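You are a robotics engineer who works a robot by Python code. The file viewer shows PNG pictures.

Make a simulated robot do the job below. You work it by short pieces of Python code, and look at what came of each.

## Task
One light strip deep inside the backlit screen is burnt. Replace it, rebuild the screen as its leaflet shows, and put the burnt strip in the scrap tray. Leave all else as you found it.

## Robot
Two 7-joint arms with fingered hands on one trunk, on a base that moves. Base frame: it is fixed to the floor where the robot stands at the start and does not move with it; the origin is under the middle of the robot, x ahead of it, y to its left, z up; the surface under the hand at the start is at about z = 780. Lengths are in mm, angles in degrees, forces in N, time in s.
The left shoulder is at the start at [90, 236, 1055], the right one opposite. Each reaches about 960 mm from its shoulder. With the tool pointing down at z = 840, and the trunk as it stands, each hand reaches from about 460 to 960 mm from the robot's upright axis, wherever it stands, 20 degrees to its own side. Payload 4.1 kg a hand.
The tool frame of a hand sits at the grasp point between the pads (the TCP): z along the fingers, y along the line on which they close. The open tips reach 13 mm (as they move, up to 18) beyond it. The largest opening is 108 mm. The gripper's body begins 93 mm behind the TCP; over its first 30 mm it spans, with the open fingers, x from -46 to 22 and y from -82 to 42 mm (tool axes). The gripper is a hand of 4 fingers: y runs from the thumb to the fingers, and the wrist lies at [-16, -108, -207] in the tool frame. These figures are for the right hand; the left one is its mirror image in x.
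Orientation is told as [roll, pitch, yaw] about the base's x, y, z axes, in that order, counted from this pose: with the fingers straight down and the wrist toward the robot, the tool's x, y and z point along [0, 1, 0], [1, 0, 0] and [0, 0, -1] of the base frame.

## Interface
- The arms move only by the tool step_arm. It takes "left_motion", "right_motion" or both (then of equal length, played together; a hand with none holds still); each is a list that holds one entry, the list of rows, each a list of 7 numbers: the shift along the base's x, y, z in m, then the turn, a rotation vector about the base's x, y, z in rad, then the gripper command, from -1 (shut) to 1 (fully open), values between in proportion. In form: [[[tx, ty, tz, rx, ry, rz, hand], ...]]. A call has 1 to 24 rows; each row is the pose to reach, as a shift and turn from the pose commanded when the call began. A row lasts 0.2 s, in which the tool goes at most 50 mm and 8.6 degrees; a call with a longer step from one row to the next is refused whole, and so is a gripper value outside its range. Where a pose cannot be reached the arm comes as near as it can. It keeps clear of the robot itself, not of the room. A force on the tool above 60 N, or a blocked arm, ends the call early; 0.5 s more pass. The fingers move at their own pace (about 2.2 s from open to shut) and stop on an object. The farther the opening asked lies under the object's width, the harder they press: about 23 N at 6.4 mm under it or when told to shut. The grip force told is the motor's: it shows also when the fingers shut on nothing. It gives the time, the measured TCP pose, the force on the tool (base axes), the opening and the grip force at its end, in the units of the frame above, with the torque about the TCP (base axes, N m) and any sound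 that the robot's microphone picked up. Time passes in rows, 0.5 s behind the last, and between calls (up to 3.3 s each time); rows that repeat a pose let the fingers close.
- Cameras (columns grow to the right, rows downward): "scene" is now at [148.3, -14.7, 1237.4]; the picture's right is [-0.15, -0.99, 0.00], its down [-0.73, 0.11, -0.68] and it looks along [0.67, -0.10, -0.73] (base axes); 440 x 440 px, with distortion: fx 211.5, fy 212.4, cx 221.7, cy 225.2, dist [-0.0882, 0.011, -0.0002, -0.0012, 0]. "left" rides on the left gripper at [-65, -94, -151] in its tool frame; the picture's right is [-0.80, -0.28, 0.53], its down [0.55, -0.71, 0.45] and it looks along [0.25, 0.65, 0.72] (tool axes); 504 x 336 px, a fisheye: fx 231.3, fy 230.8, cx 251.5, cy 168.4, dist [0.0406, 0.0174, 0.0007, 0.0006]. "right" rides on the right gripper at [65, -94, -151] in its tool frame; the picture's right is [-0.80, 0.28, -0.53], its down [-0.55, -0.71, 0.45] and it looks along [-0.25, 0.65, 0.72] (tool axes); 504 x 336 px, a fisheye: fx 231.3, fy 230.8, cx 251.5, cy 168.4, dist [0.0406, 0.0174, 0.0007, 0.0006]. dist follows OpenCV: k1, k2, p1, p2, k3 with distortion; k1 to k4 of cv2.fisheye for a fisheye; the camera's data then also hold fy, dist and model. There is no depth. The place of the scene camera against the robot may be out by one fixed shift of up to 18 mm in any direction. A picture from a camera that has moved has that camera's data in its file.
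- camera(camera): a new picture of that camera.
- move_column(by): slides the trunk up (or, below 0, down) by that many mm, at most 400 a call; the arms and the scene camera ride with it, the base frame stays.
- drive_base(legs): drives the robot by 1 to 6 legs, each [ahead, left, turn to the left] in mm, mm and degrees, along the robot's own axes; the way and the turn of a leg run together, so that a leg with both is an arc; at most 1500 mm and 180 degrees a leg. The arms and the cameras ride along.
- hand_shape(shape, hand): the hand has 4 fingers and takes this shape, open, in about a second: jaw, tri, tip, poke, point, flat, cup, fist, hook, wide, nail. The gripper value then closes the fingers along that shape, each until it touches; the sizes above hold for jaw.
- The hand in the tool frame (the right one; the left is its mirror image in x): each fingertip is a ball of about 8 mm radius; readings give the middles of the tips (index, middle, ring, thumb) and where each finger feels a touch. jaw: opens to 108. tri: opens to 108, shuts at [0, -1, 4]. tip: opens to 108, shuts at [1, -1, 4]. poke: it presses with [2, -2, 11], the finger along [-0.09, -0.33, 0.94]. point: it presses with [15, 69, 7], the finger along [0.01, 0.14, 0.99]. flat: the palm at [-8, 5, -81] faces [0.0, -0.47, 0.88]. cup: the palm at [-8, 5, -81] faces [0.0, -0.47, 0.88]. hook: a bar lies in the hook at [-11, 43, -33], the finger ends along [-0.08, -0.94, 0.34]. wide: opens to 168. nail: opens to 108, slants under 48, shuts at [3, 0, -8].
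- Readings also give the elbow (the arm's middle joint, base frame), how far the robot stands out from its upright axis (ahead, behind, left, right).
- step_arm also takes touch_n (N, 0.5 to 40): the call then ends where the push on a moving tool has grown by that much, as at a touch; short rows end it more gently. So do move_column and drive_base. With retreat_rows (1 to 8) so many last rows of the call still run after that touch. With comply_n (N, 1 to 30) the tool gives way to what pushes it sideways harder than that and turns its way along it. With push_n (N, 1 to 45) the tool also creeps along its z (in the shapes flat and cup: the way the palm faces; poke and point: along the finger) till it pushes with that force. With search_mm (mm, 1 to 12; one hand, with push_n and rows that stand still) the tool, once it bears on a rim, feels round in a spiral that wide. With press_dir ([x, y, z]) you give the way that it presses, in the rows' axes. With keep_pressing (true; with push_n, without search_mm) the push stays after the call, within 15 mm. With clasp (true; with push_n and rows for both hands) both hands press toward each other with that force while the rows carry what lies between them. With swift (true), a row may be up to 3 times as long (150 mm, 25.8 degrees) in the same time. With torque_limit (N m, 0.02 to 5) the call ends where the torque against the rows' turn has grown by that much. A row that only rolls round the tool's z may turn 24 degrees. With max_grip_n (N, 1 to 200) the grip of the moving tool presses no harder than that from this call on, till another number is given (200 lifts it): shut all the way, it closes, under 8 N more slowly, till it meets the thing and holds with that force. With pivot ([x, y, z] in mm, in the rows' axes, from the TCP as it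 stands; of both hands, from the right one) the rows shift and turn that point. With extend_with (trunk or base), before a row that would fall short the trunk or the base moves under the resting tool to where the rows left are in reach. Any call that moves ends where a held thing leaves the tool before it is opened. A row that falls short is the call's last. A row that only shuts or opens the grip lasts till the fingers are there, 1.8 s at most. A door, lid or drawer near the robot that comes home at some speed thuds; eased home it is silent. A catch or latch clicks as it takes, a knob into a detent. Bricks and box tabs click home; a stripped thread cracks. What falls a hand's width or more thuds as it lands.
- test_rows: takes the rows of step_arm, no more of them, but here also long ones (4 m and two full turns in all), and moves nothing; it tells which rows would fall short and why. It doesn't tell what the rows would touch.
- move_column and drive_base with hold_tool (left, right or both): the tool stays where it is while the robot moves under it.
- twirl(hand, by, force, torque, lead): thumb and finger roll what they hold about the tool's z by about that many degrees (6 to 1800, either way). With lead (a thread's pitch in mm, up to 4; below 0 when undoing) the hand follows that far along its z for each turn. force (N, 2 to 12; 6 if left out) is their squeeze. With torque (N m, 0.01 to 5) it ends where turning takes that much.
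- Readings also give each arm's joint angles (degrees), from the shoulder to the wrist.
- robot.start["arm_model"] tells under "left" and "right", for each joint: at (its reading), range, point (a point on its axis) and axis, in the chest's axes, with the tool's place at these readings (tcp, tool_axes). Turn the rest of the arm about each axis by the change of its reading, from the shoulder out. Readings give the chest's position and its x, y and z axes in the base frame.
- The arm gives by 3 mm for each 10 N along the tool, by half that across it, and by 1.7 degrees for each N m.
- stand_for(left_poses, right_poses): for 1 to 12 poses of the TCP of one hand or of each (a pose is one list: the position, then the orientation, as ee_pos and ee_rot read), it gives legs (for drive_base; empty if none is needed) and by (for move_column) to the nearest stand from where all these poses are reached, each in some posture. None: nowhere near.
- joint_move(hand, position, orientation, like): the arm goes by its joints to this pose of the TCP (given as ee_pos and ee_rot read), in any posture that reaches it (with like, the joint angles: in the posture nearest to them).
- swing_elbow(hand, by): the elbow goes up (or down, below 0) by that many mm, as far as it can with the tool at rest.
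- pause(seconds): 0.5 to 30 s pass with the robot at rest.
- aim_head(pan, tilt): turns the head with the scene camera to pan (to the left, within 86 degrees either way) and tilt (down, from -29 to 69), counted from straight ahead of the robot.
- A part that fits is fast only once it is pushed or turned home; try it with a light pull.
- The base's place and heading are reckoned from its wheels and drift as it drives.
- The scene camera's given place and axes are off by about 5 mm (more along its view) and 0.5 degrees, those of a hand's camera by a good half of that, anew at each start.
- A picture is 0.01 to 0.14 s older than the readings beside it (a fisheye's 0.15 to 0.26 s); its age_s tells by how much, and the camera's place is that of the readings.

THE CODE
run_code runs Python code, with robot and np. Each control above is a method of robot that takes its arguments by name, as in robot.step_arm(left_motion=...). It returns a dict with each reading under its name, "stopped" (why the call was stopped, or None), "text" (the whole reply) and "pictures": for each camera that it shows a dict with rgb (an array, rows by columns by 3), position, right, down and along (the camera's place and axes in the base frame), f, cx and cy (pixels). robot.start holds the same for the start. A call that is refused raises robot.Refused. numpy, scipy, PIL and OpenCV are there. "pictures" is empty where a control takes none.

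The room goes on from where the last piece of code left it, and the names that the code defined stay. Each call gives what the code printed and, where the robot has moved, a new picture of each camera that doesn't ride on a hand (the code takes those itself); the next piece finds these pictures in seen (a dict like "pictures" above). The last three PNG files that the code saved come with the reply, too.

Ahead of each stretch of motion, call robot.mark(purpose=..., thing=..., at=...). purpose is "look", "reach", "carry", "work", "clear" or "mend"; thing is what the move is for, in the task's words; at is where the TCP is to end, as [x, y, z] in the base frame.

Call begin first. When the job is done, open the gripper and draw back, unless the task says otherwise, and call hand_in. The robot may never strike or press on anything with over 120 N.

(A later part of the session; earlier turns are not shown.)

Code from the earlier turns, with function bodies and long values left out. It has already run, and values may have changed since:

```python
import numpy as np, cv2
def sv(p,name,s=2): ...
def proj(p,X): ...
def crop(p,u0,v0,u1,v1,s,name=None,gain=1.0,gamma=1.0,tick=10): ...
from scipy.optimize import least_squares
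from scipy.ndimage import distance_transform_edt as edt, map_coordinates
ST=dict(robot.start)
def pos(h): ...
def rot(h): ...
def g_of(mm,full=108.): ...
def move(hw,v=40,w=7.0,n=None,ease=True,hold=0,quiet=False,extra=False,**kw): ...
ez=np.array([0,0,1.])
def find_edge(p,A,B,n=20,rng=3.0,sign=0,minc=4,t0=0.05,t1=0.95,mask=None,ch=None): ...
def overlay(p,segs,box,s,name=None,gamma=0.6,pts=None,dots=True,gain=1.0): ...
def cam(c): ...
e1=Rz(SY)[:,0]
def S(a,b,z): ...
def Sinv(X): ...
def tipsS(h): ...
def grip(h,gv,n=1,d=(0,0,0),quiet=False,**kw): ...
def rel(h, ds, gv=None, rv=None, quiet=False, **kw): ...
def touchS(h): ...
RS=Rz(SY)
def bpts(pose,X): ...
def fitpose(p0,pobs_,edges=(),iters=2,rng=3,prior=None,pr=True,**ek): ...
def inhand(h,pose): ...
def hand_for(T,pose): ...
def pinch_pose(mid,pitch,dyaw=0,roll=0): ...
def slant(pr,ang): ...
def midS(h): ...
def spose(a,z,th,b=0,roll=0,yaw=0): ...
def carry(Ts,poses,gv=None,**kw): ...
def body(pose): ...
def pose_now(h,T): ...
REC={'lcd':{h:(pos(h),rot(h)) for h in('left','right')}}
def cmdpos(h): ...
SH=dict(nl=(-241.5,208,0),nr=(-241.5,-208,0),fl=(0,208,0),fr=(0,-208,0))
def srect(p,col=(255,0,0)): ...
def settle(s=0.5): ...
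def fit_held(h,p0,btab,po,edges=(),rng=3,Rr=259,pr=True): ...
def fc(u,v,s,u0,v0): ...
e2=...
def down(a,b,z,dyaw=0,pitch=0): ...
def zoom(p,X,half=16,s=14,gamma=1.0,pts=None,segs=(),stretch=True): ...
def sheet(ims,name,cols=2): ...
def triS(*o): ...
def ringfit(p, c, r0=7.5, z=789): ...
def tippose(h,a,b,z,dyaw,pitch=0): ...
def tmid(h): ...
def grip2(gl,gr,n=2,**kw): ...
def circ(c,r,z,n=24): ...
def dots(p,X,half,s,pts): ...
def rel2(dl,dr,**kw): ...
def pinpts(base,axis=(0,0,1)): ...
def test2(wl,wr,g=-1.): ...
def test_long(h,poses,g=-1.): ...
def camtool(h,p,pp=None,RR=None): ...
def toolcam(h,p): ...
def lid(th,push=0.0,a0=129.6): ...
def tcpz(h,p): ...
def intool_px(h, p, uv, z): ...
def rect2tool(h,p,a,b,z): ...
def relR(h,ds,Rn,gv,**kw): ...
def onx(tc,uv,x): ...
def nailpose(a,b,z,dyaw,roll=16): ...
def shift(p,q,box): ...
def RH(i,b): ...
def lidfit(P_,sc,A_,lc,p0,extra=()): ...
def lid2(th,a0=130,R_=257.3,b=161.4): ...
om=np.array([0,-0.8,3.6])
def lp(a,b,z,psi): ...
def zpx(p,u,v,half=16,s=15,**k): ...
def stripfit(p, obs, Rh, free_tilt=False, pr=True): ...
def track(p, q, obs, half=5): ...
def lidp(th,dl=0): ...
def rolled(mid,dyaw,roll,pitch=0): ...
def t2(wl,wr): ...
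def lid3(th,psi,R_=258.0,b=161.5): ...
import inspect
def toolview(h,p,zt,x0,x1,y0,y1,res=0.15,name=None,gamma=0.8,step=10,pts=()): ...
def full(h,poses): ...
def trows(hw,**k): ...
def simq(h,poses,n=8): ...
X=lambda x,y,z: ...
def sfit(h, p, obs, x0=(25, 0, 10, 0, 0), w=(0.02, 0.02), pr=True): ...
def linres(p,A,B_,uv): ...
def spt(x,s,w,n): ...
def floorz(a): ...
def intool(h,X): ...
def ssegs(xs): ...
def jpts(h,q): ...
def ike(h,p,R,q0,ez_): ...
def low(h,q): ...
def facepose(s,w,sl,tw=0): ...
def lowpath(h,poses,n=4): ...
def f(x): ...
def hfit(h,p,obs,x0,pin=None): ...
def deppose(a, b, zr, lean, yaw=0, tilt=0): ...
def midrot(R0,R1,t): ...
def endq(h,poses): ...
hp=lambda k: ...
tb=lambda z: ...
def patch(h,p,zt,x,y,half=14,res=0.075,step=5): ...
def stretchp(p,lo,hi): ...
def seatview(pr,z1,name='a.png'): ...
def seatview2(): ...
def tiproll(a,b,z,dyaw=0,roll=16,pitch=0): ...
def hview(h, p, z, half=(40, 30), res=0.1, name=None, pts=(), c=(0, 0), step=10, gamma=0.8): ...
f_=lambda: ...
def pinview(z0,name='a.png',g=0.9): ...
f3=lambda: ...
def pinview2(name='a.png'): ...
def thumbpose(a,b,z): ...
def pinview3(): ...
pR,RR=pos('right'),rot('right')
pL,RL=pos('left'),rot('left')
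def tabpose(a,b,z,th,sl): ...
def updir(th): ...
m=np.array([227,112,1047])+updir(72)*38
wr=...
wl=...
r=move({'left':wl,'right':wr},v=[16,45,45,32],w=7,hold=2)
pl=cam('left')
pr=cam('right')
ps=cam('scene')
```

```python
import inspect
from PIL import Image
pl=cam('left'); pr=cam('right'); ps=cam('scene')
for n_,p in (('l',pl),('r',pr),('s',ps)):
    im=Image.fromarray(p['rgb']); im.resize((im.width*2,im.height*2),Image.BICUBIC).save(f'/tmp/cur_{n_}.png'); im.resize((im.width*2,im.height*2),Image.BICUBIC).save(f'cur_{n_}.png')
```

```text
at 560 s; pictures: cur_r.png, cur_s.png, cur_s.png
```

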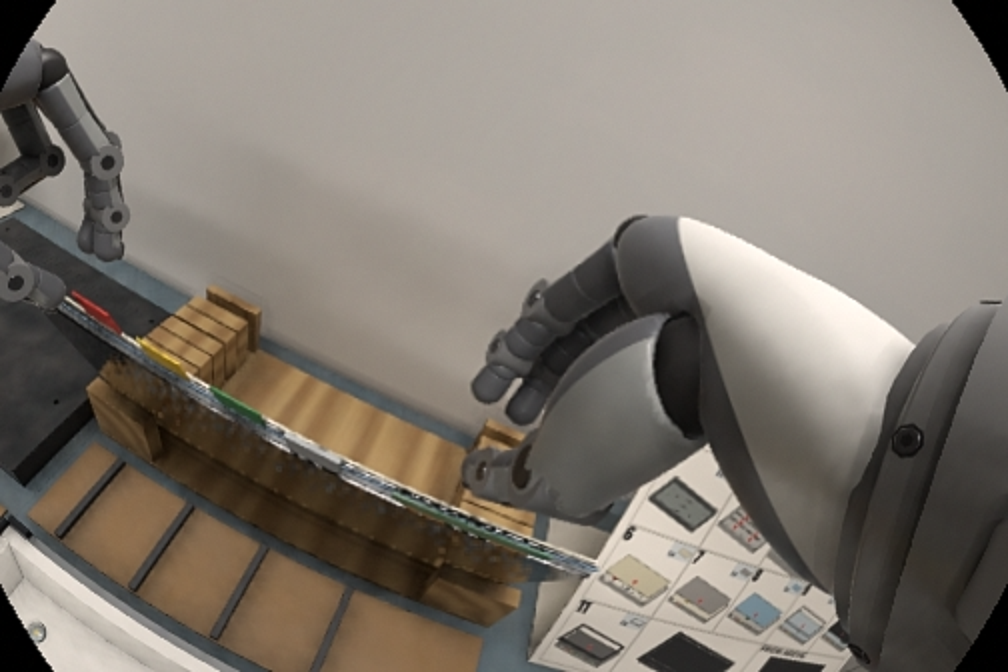

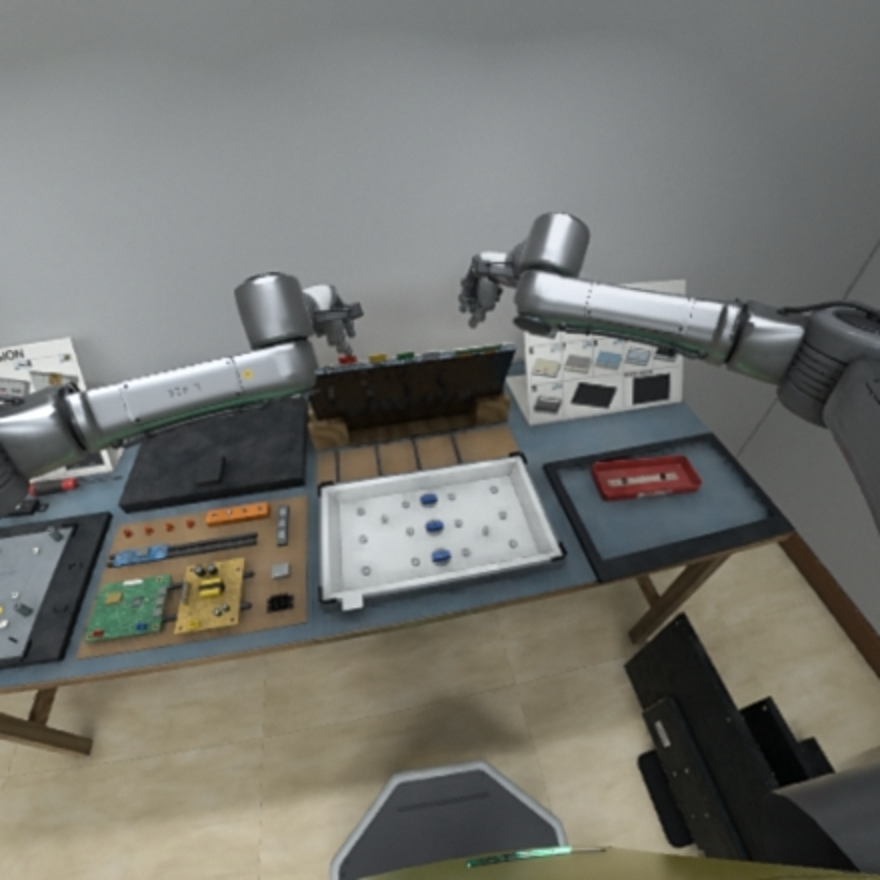

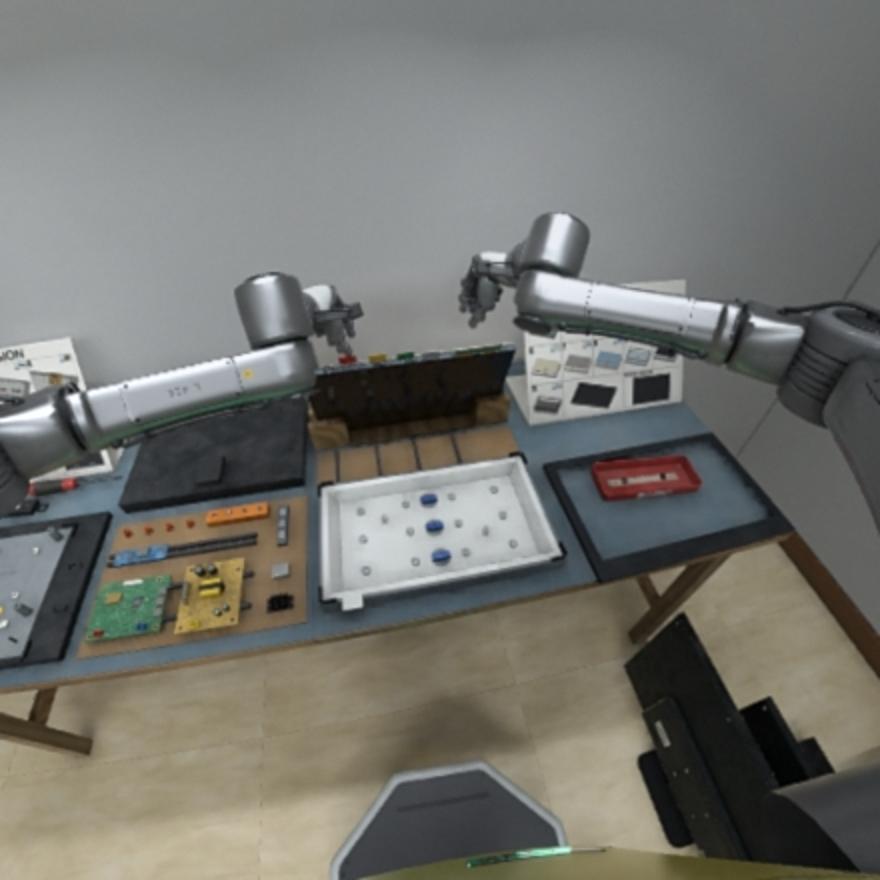

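```python
im=Image.fromarray(pl['rgb']); im.resize((im.width*2,im.height*2),Image.BICUBIC).save('cur_l.png')
```

```text
at 560 s; pictures: cur_l.png
```

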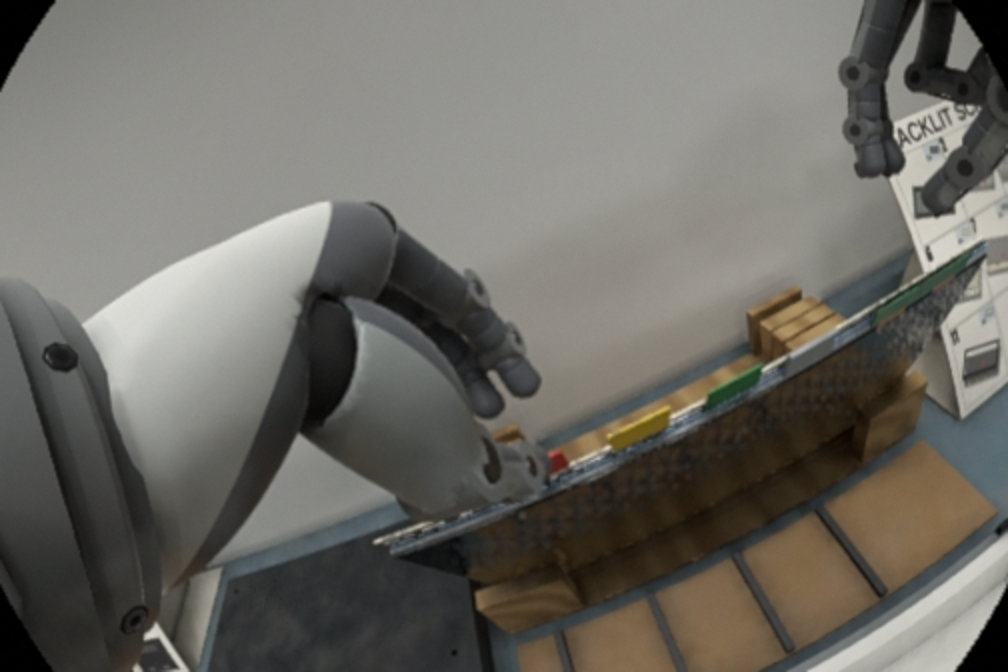

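```python
crop(pl,260,165,400,250,7,'a.png')
crop(pr,20,135,160,230,7,'b.png')
crop(ps,160,165,230,195,14,'c.png',tick=5)
```

```text
at 560 s; pictures: a.png, b.png, c.png
```

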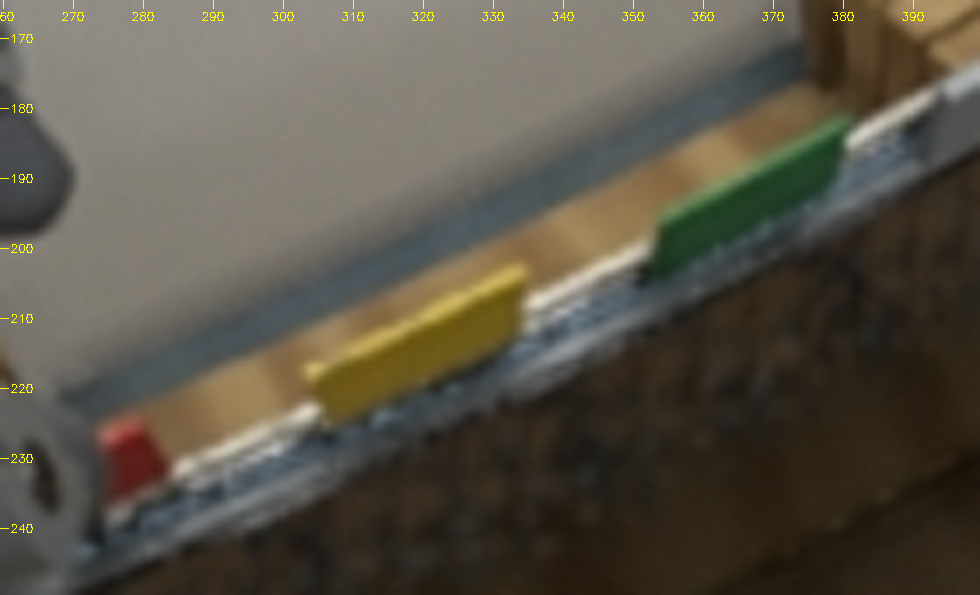

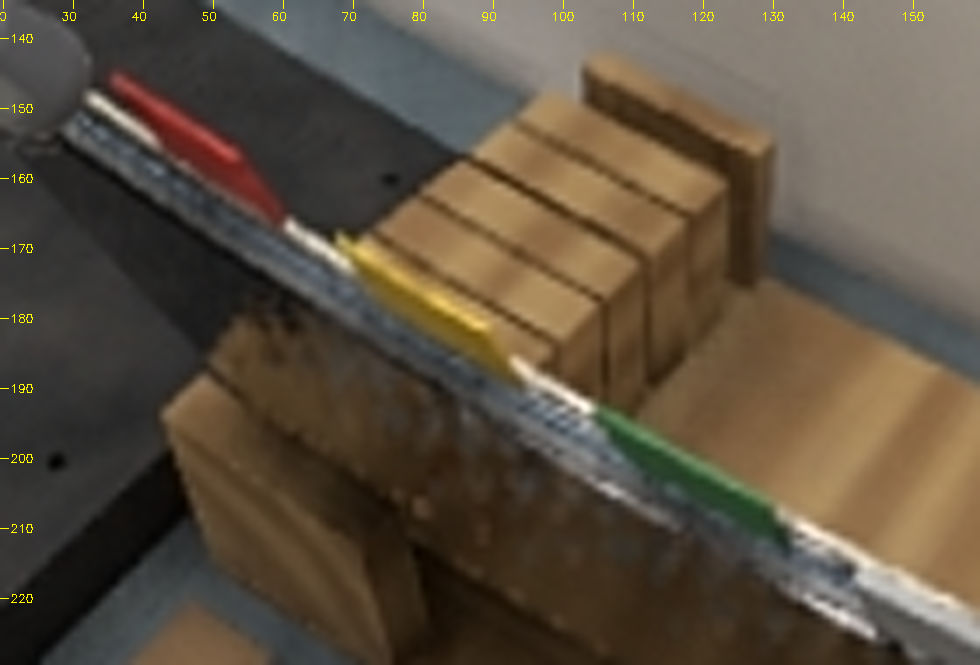

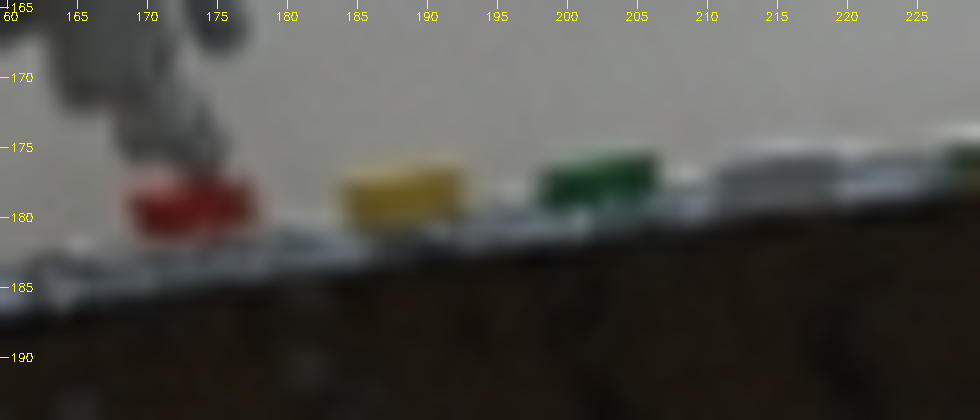

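```python
print('red TR',triS((pl,(279,224.7)),(pr,(54,155.8))),triS((pl,(279,224.7)),(pr,(54,155.8)),(ps,(177.3,177))))
print('red TL',triS((pr,(36,145.3)),(ps,(168.7,178.2))))
print('red BR',triS((pl,(283.6,232)),(pr,(60.5,166))))
print('yel TL',triS((pl,(303.4,217.2)),(pr,(68,168.3))))
print('yel TR',triS((pl,(334.3,202.7)),(pr,(89,180.7))))
print('grn TL',triS((pl,(353.7,196)),(pr,(105,193.3))))
print('grn TR',triS((pl,(381,181.3)),(pr,(130,207.7))))
crop(pl,170,245,280,300,9,'a.png')
crop(pl,390,110,504,190,9,'b.png')
crop(pr,130,205,310,300,6,'c.png')
print(Sinv(pl['position']),Sinv(pr['position']))
```

```text
red TR (array([ 225.8,   99.1, 1049.3]), [0.4, 0.4]) (array([ 225.6,   98.8, 1049.9]), [0.3, 0.5, 0.3])
red TL (array([ 223.8,  129.1, 1050.4]), [0.4, 0.4])
red BR (array([ 232.3,   99. , 1029.4]), [0.6, 0.6])
yel TL (array([ 224.7,   75.5, 1045.5]), [0.8, 0.8])
yel TR (array([ 224. ,   43.7, 1046.4]), [0.4, 0.4])
grn TL (array([ 224.6,   22.7, 1041. ]), [1.0, 1.0])
grn TR (array([ 224.2,   -9.2, 1041.5]), [1.3, 1.3])
[  78.24   85.16 1208.11] [  96.7   -86.58 1237.26]
at 560 s; pictures: a.png, b.png, c.png
```

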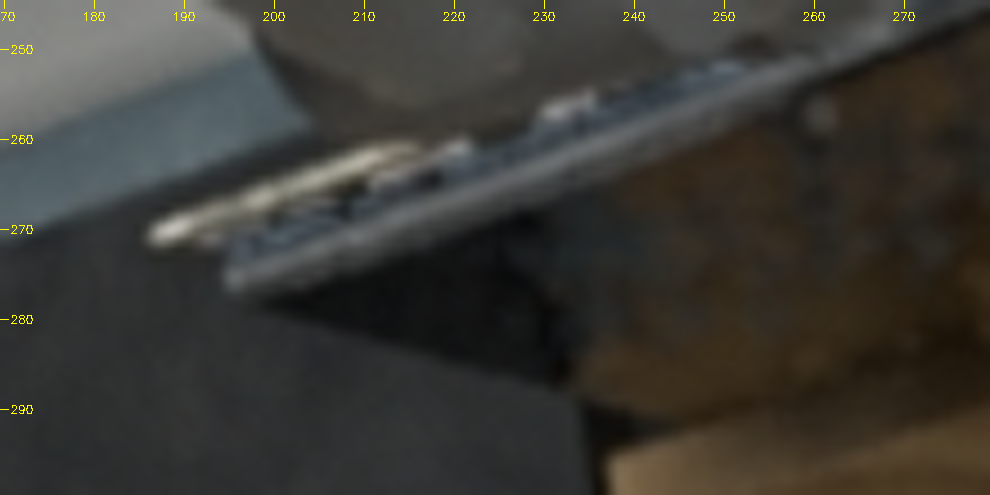

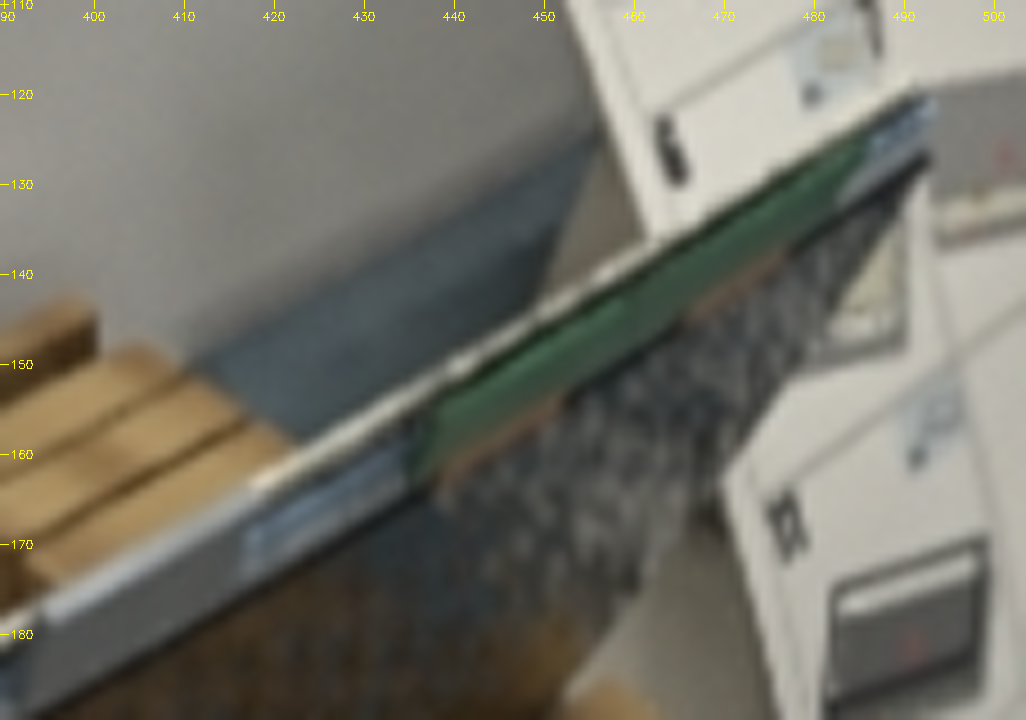

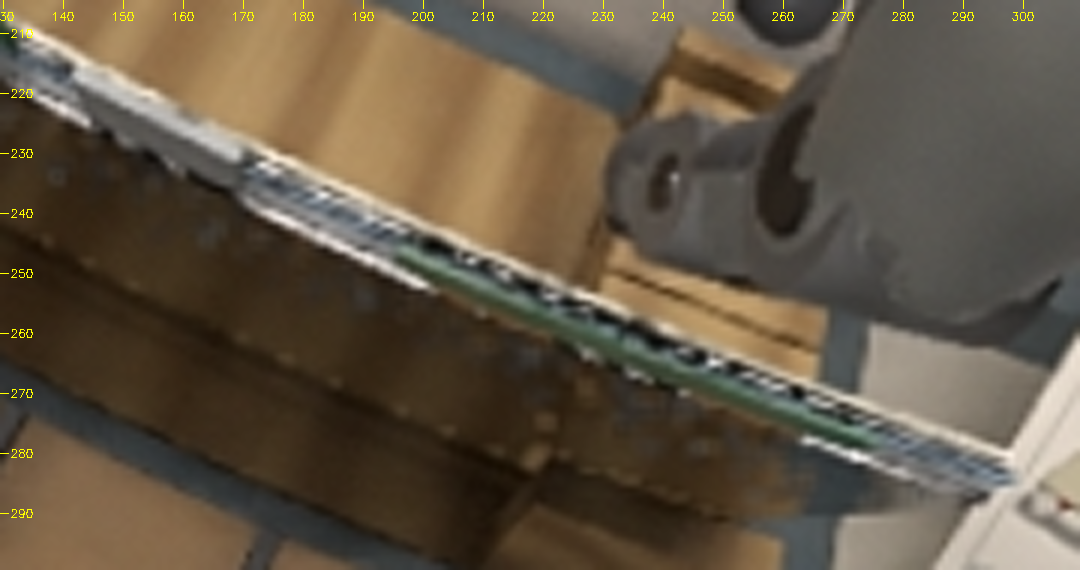

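```python
D0=spose(315,802.4,70,b=5)
po=[(pl,(-263,94,0),np.array([279,224.7])),(pr,(-263,94,0),np.array([54,155.8])),(pr,(-263,126,0),np.array([36,145.3])),(pl,(-241.5,94,0),np.array([283.6,232])),(pr,(-241.5,94,0),np.array([60.5,166])),(pl,(-241.5,208,0),np.array([186.5,271]))]
ed=[(pl,(-241.5,60,0),(-241.5,-150,0),{}),]
D0=fitpose(np.array(D0,float),po,prior=[2,10,5,2,3,1.0])
overlay(pl,srect(D0),(170,100,504,310),3,'a.png',gamma=0.9)
overlay(pr,srect(D0),(10,130,330,310),3,'b.png',gamma=0.9)
print(Sinv(bpts(D0,[(-255,110,0),(-228,-110,0),(0,0,0)])).round(1))
print(midS('left'),midS('right'),tipsS('left'),tipsS('right'))
```

```text
pose [315.    6.3 801.7   0.2  70.2   0.4] rms 0.36
 pts [[0.3, 0.6], [-0.2, -0.2], [0.0, -1.0], [0.2, 0.4], [0.3, -0.5], [0.4, -0.1]]
[[ 228.   115.1 1041.9]
 [ 238.5 -104.8 1015.9]
 [ 315.     6.3  801.7]]
[ 214.3   110.01 1083.14] [ 225.59 -111.42 1100.57] [[ 230.5   99.8 1090.6]
 [ 232.3  119.  1086. ]
 [ 191.6  150.6 1133.4]
 [ 197.2  110.6 1078. ]] [[ 242.2 -102.2 1107. ]
 [ 243.  -119.3 1103.5]
 [ 204.6 -152.4 1152.7]
 [ 208.6 -112.1 1095.9]]
at 560 s; pictures: a.png, b.png
```

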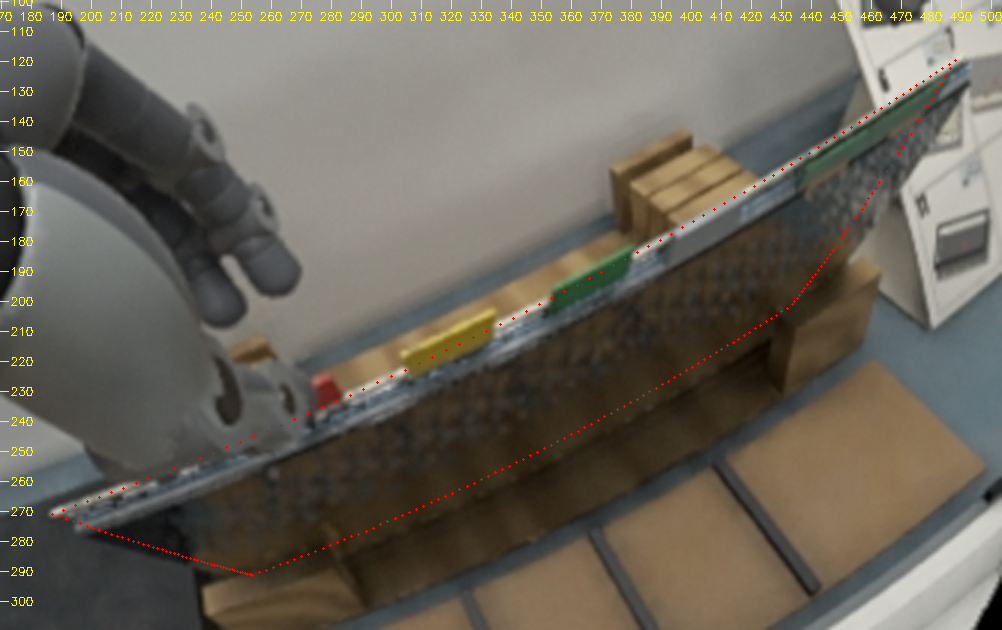

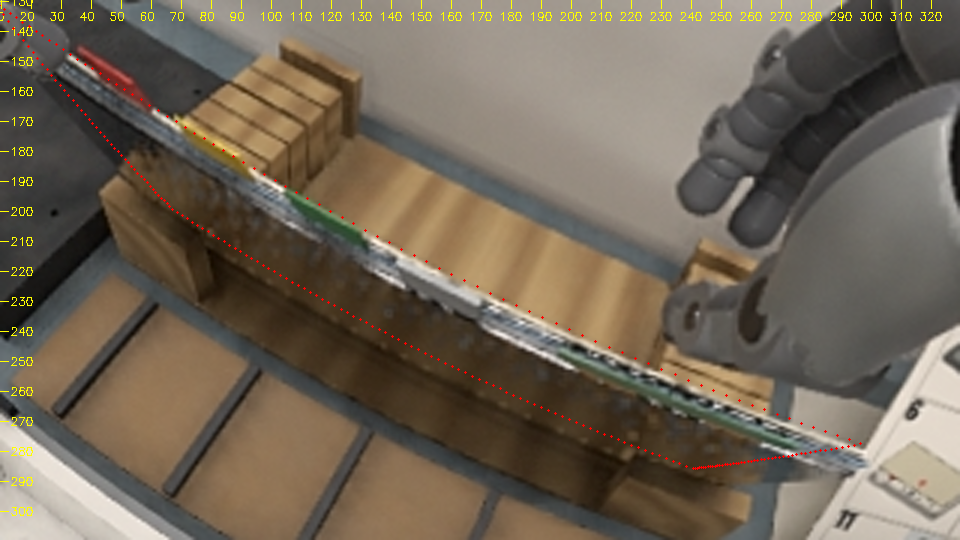

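```python
THING='diffuser'
wl=[tabpose(228-8.5,115,1042+23.5,71,-14),tabpose(228,115,1042,71,-14)]
wr=[tabpose(252,-106,1078,78,14),tabpose(263,-104,1066,79,14)]
print(trows({'left':wl,'right':wr},v=[20,12],w=5))
robot.mark(purpose='reach',thing='diffuser',at=list(wl[-1][0]))
r=move({'left':wl,'right':wr},v=[20,12],w=5,hold=1)
print(midS('left'),tipsS('left'),r.get('left_touch'))
pl=cam('left'); pr=cam('right')
crop(pl,200,150,340,250,6,'a.png'); sv(pr,'b.png')
```

```text
(5, ['every row is in reach'])
t 561.9 stopped: None
  left [815.8, 83.8, 1046.2] [-13.8, -19.0, 3.4] F [0.5, -0.2, -0.7] T [0.03, -0.02, -0.01] open 18.9 gf 0.2
  right [865.6, -135.3, 1068.7] [14.0, -11.2, 3.2] F [0.2, 0.5, -0.4] T [0.02, -0.02, -0.03] open 17.8 gf 0.1
  * left joints allow a turn about the tool's z of : [110.0, -120.0]
  * right joints allow a turn about the tool's z of : [90.0, -20.0]
  * stops so far : 1
[ 228.7   117.18 1043.15] [[ 244.7  106.9 1050.8]
 [ 246.7  126.2 1046.4]
 [ 205.2  157.6 1093.2]
 [ 211.7  117.8 1037.7]] None
at 562 s; pictures: scene, a.png, b.png
```

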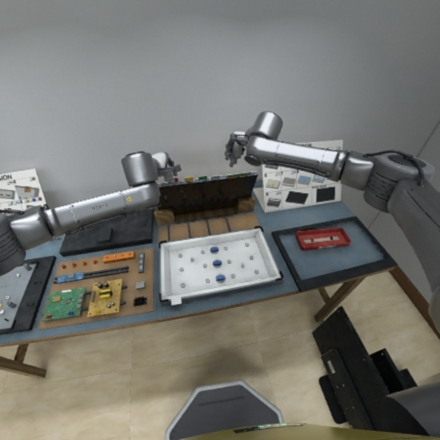

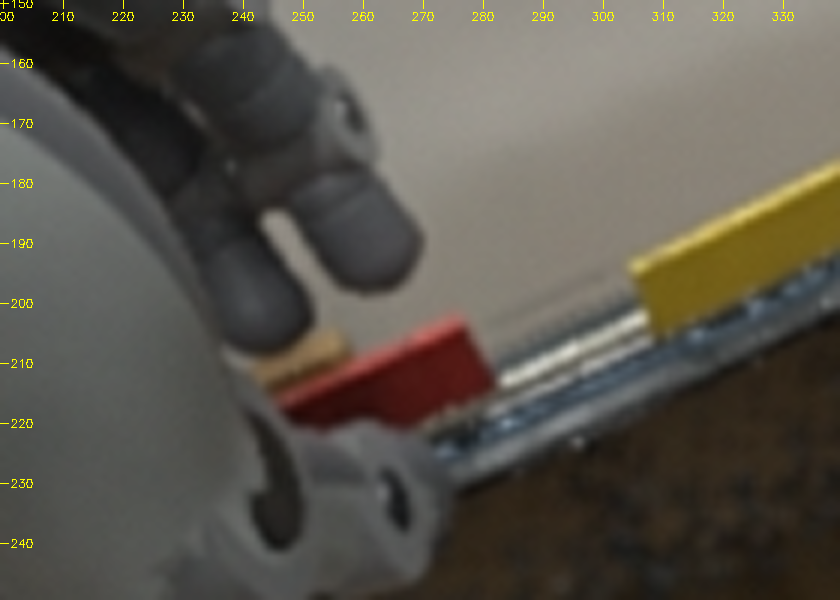

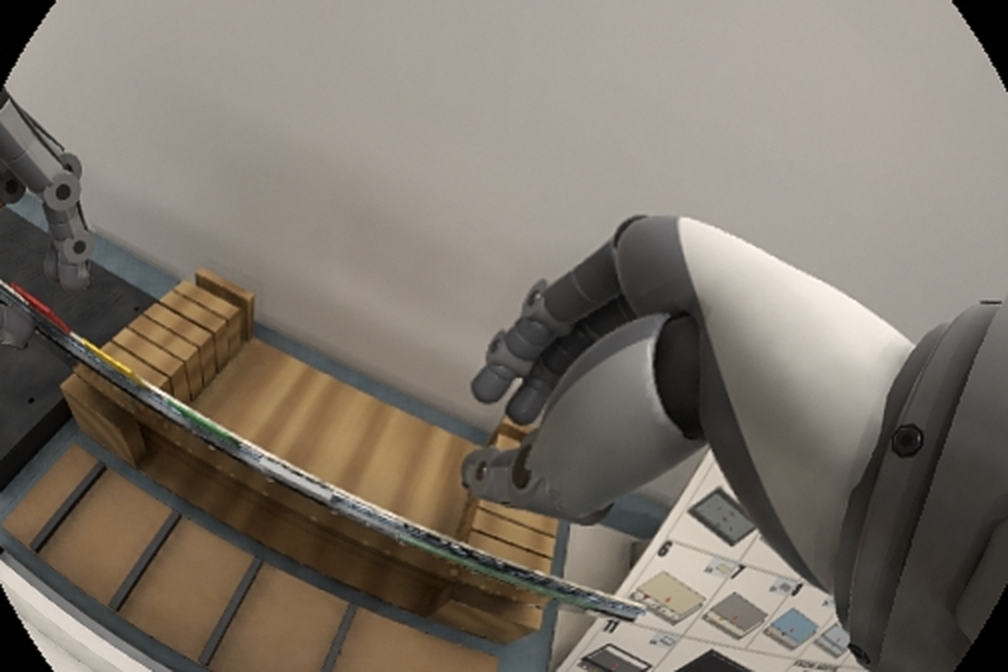

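```python
robot.mark(purpose='reach',thing='diffuser',at=list(pos('left')))
d=-1.5*e2-1.0*(RS@updir(70))
r=grip('left',-1,n=2,d=d,max_grip_n=200)
print('mid',midS('left'),touchS('left'))
pl=cam('left'); pr=cam('right')
crop(pl,200,150,340,250,6,'a.png')
R_,t_=body(D0); print((R_.T@(S(*midS('left'))-t_)).round(1))
```

```text
t 562.7 stopped: None
  left [815.4, 81.2, 1046.4] [-13.8, -19.0, 3.4] F [-0.4, -0.5, -0.7] T [-0.03, -0.01, 0.0] open 2.1 gf 0.0
  * left joints allow a turn about the tool's z of : [110.0, -120.0]
  * stops so far : 1
[[ 237.3  105.2 1048.5]
 [ 237.   123.2 1044.5]
 [ 204.6  155.  1093.4]
 [ 219.3  112.5 1040.6]]
mid [ 228.24  113.36 1043.54] None
[-256.5  108.3    0.8]
at 563 s; pictures: scene, a.png
```

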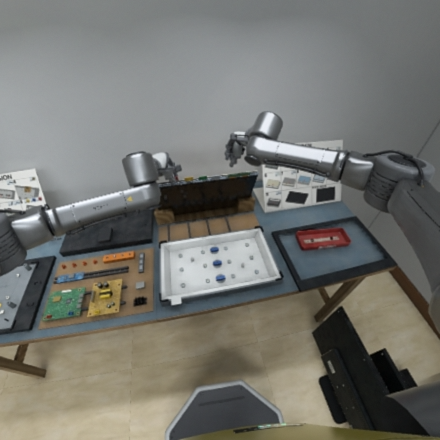

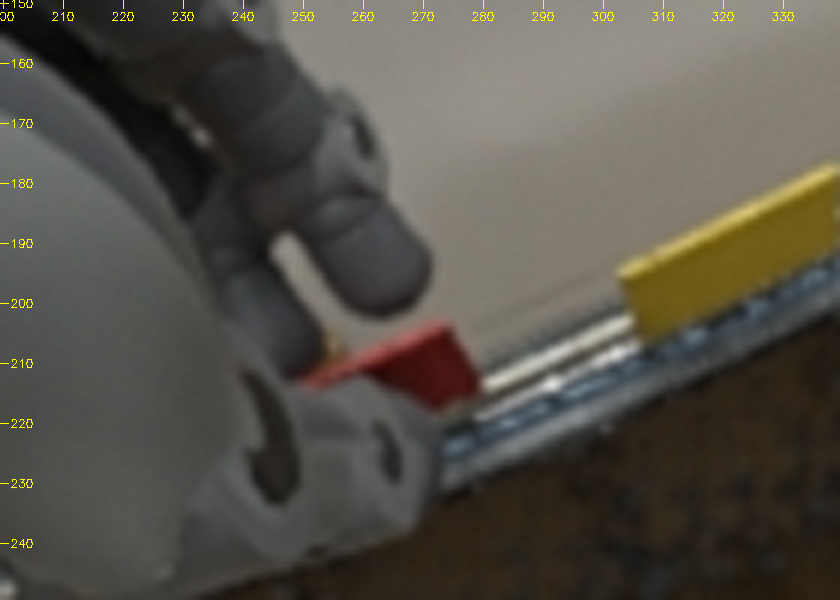

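```python
r=grip('left',-1,n=1)
print('mid',midS('left'),touchS('left'))
if r['left_grasp_force']>10:
    D0=np.array([315,6.3,801.7,0.2,70.2,0.1])
    TL=inhand('left',D0)
    ps_=[D0+np.array([0,0,0,0,k,0]) for k in (3,6,8.8)]
    robot.mark(purpose='work',thing='diffuser',at=list(hand_for(TL,ps_[-1])[0]))
    r=carry({'left':TL},ps_,v=14,w=3.5,hold=2)
    print('mid',midS('left'),touchS('left'),r.get('left_mean force'))
    pl=cam('left'); pr=cam('right')
    D1=pose_now('left',TL); print(D1.round(1))
    overlay(pl,srect(D1),(0,0,504,336),2,'a.png',gamma=0.9)
    overlay(pr,srect(D1),(0,0,504,336),2,'b.png',gamma=0.9)
```

```text
t 564.1 stopped: None
  left [815.9, 81.0, 1046.3] [-13.6, -19.1, 3.2] F [0.6, 0.2, 0.0] T [0.06, -0.04, -0.05] open 0.0 gf 23.5
  * left_mean force : [-0.08, 0.24, 0.13]
  * left_touch : [[-9.4, 0.4, 3.9], [10.2, 1.0, 3.9], None, [-0.8, -0.2, 3.2]]
  * right_mean force : [-0.02, 0.11, 0.08]
  * left joints allow a turn about the tool's z of : [110.0, -120.0]
  * stops so far : 1
[[ 233.9  105.8 1046.2]
 [ 234.8  124.7 1042.2]
 [ 201.8  158.4 1102.8]
 [ 223.6  113.5 1042.3]]
mid [ 228.98  114.36 1043.26] [[228.6, 104.9, 1044.9], [230.7, 124.0, 1040.8], None, [228.5, 113.4, 1043.5]]
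t 565.8 stopped: None
  left [855.9, 84.0, 1056.1] [-13.9, -10.1, 3.0] F [-0.1, 0.2, -1.2] T [0.05, -0.03, -0.06] open 0.0 gf 23.1
  * left_mean force : [0.35, -0.05, -1.2]
  * left_touch : [[-8.5, 0.9, 3.6], [9.9, 1.0, 3.7], None, [-1.1, -0.7, 3.9]]
  * right_mean force : [0.06, 0.26, 0.02]
  * left joints allow a turn about the tool's z of : [30.0, -80.0]
  * stops so far : 1
mid [ 268.59  114.95 1052.91] [[268.9, 106.5, 1054.8], [269.9, 124.3, 1050.4], None, [267.8, 113.6, 1052.5]] [0.35, -0.05, -1.2]
[315.3   5.5 801.4  -0.   79.2  -0.2]
at 566 s; pictures: scene, a.png, b.png
```

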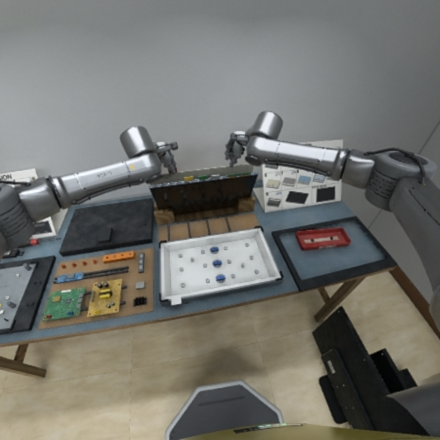

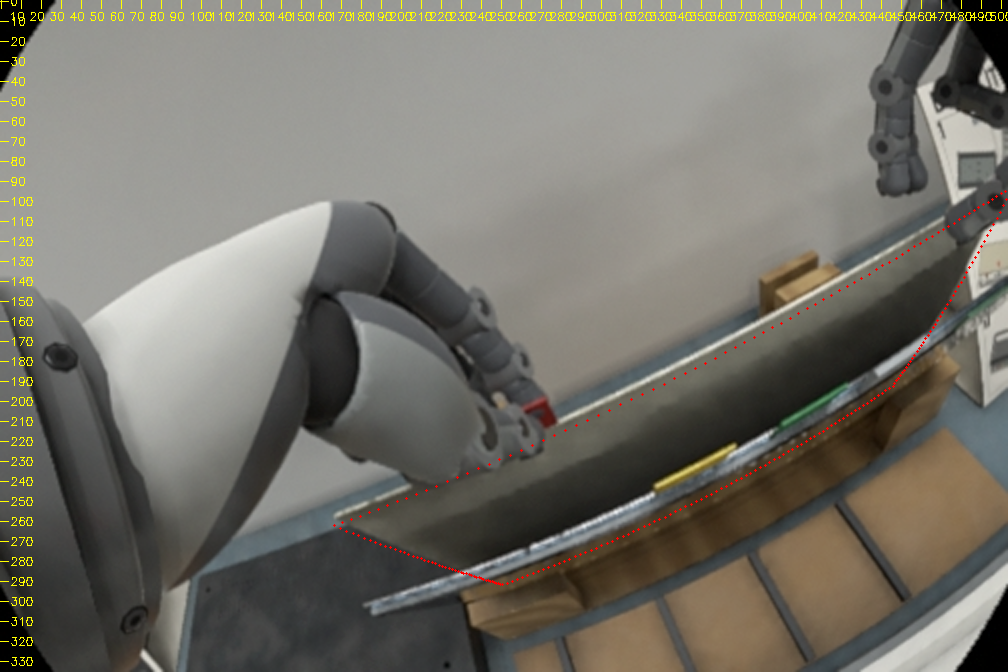

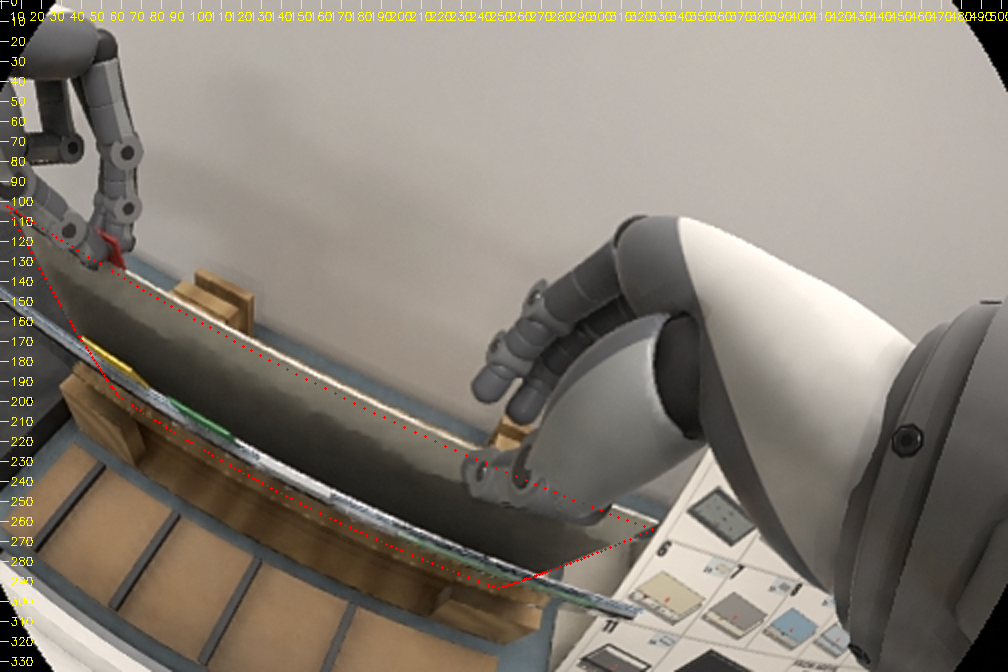

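```python
pl=cam('left'); pr=cam('right')
im=np.hstack([zpx(pl,170,262,16,15),zpx(pr,325,263,16,15)]); im2=np.hstack([zpx(pl,272,207,16,15),zpx(pr,56,125,16,15)])
Image.fromarray(np.vstack([im,im2])).save('a.png')
def ridge(p,A,B,n=20,rng=5,t0=0.05,t1=0.95):
    img=p['rgb'].astype(float).mean(2); A=np.array(A,float);B=np.array(B,float)
    ts=np.linspace(t0,t1,n); X=A+(B-A)*ts[:,None]; uv=proj(p,X); d=proj(p,X+(B-A)*1e-3)-uv; d/=np.linalg.norm(d,axis=1)[:,None]
    nn=np.c_[-d[:,1],d[:,0]]; s=np.arange(-rng,rng+.01,0.25); out=[]
    for t,u,dd,n_ in zip(ts,uv,d,nn):
        pts=u+s[:,None,None]*n_+np.arange(-2,2.1,1)[None,:,None]*dd
        pr_=map_coordinates(img,[pts[...,1],pts[...,0]],order=1,mode='nearest').mean(1)
        i=np.argmax(pr_)
        if 2<i<len(s)-3: out.append((t,u+s[i]*n_,n_,s[i],pr_[i]))
    return out
for p,(b0,b1) in ((pl,(85,-120)),(pr,(85,-80))):
    o=ridge(p,bpts(D1,(-241.5,b0,0)),bpts(D1,(-241.5,b1,0)),n=10)
    print([(round(k[0],2),k[3],round(k[4])) for k in o])
```

```text
[]
[(np.float64(0.05), np.float64(-3.75), 210), (np.float64(0.15), np.float64(-4.0), 203), (np.float64(0.25), np.float64(-4.25), 225), (np.float64(0.35), np.float64(-4.25), 232), (np.float64(0.45), np.float64(-4.25), 220), (np.float64(0.55), np.float64(-4.25), 232)]
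at 566 s; pictures: a.png
```

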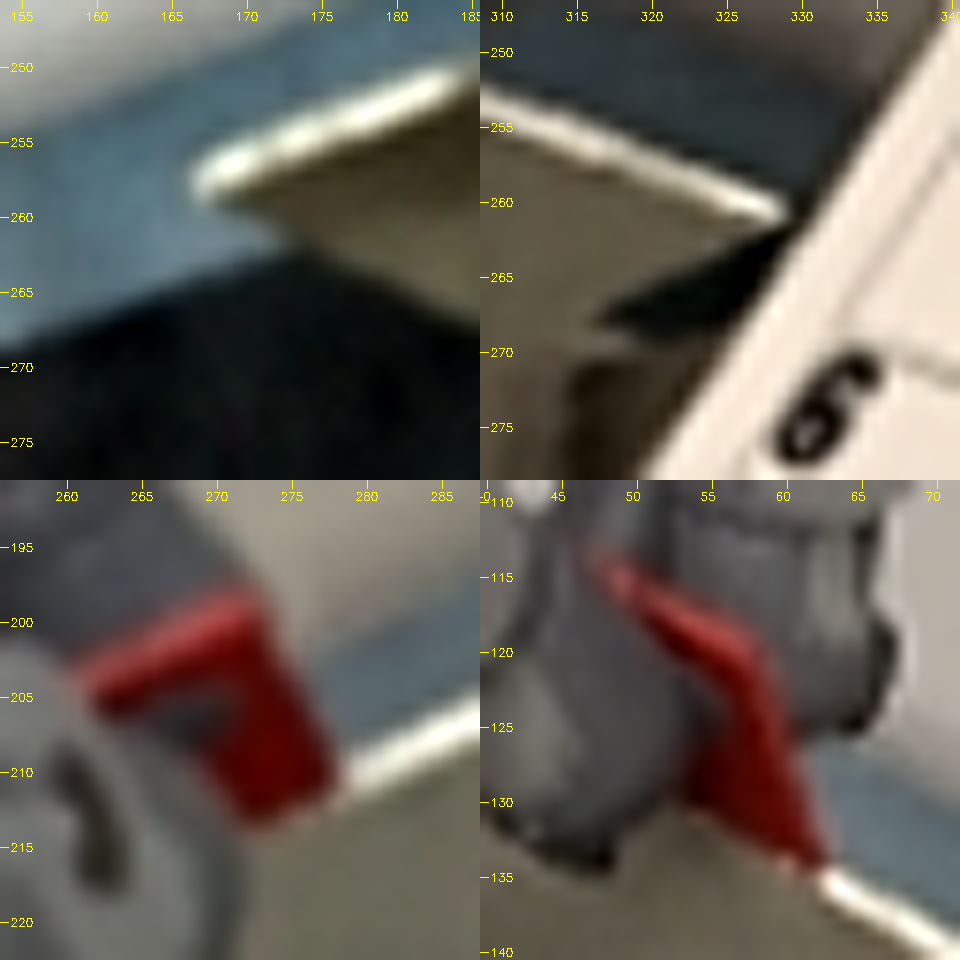

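```python
po=[(pl,(-263,94,0),np.array([272.3,198.2])),(pr,(-263,94,0),np.array([58,119.5])),(pl,(-241.5,94,0),np.array([278.3,210.6])),(pr,(-241.5,94,0),np.array([62.4,135])),(pl,(-241.5,208,0),np.array([166.4,257.6])),(pr,(-241.5,-208,0),np.array([329,261]))]
print(triS((pl,(272.3,198.2)),(pr,(58,119.5))),triS((pl,(278.3,210.6)),(pr,(62.4,135))))
def fit2(p0,po,rid=(),edg=(),prior=None,pr_=True,rng=7,extra=None):
    x=np.array(p0,float); EO=[]
    def f(x):
        r=[]
        for p,X,uv in po: r+=list((proj(p,bpts(x,X))-uv)/0.7)
        for p,A,B_,ts,uv,nn in EO: r+=list(((proj(p,bpts(x,A+(B_-A)*ts[:,None]))-uv)*nn).sum(1)/1.0)
        if prior is not None: r+=list((x-p0)/np.array(prior))
        if extra is not None: r+=list(extra(x))
        return np.array(r)
    x=least_squares(f,x,loss='soft_l1').x
    for it in range(2 if (rid or edg) else 0):
        EO=[]
        for p,A,B_ in rid:
            A=np.array(A,float);B_=np.array(B_,float); o=ridge(p,bpts(x,A),bpts(x,B_),n=10,rng=rng if it==0 else 3)
            if o: EO.append((p,A,B_,np.array([k[0] for k in o]),np.array([k[1] for k in o]),np.array([k[2] for k in o])))
        for p,A,B_,kw in edg:
            A=np.array(A,float);B_=np.array(B_,float); o=find_edge(p,bpts(x,A),bpts(x,B_),**{**dict(n=10,rng=3 if it==0 else 2),**kw})
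            if o: EO.append((p,A,B_,np.array([k[0] for k in o]),np.array([k[1] for k in o]),np.array([k[2] for k in o])))
        x=least_squares(f,x,loss='soft_l1').x
    if pr_:
        print('pose',x.round(1),'pts',[(proj(p,bpts(x,X))-uv).round(1).tolist() for p,X,uv in po],'edges',[(len(ts),round(float(np.median(((proj(p,bpts(x,A+(B_-A)*ts[:,None]))-uv)*nn).sum(1))),1)) for p,A,B_,ts,uv,nn in EO])
    return x
D1f=fit2(D1,po,rid=[(pl,(-241.5,85,0),(-241.5,-120,0)),(pr,(-241.5,85,0),(-241.5,-80,0))],prior=[5,10,5,2,3,2])
print(Sinv(bpts(D1f,[(-241.5,-110,0),(-228,-110,0),(-256,109,0)])).round(1), midS('left'))
overlay(pl,srect(D1f),(150,80,504,320),3,'a.png',gamma=0.9)
overlay(pr,srect(D1f),(0,90,350,320),3,'b.png',gamma=0.9)
```

```text
(array([ 270.3,   98.3, 1062.5]), [0.2, 0.2]) (array([ 273.6,   98.8, 1041.2]), [0.4, 0.4])
pose [313.6   3.2 803.5  -0.2  80.4  -0.3] pts [[-0.1, 0.5], [-0.2, -0.1], [0.6, 0.1], [0.6, -0.4], [-0.1, 0.0], [-0.0, -0.2]] edges [(10, 0.5), (10, -0.5)]
[[ 272.8 -105.6 1042.1]
 [ 275.  -105.6 1028.8]
 [ 271.5  113.5 1055.5]] [ 268.59  114.95 1052.91]
at 566 s; pictures: a.png, b.png
```

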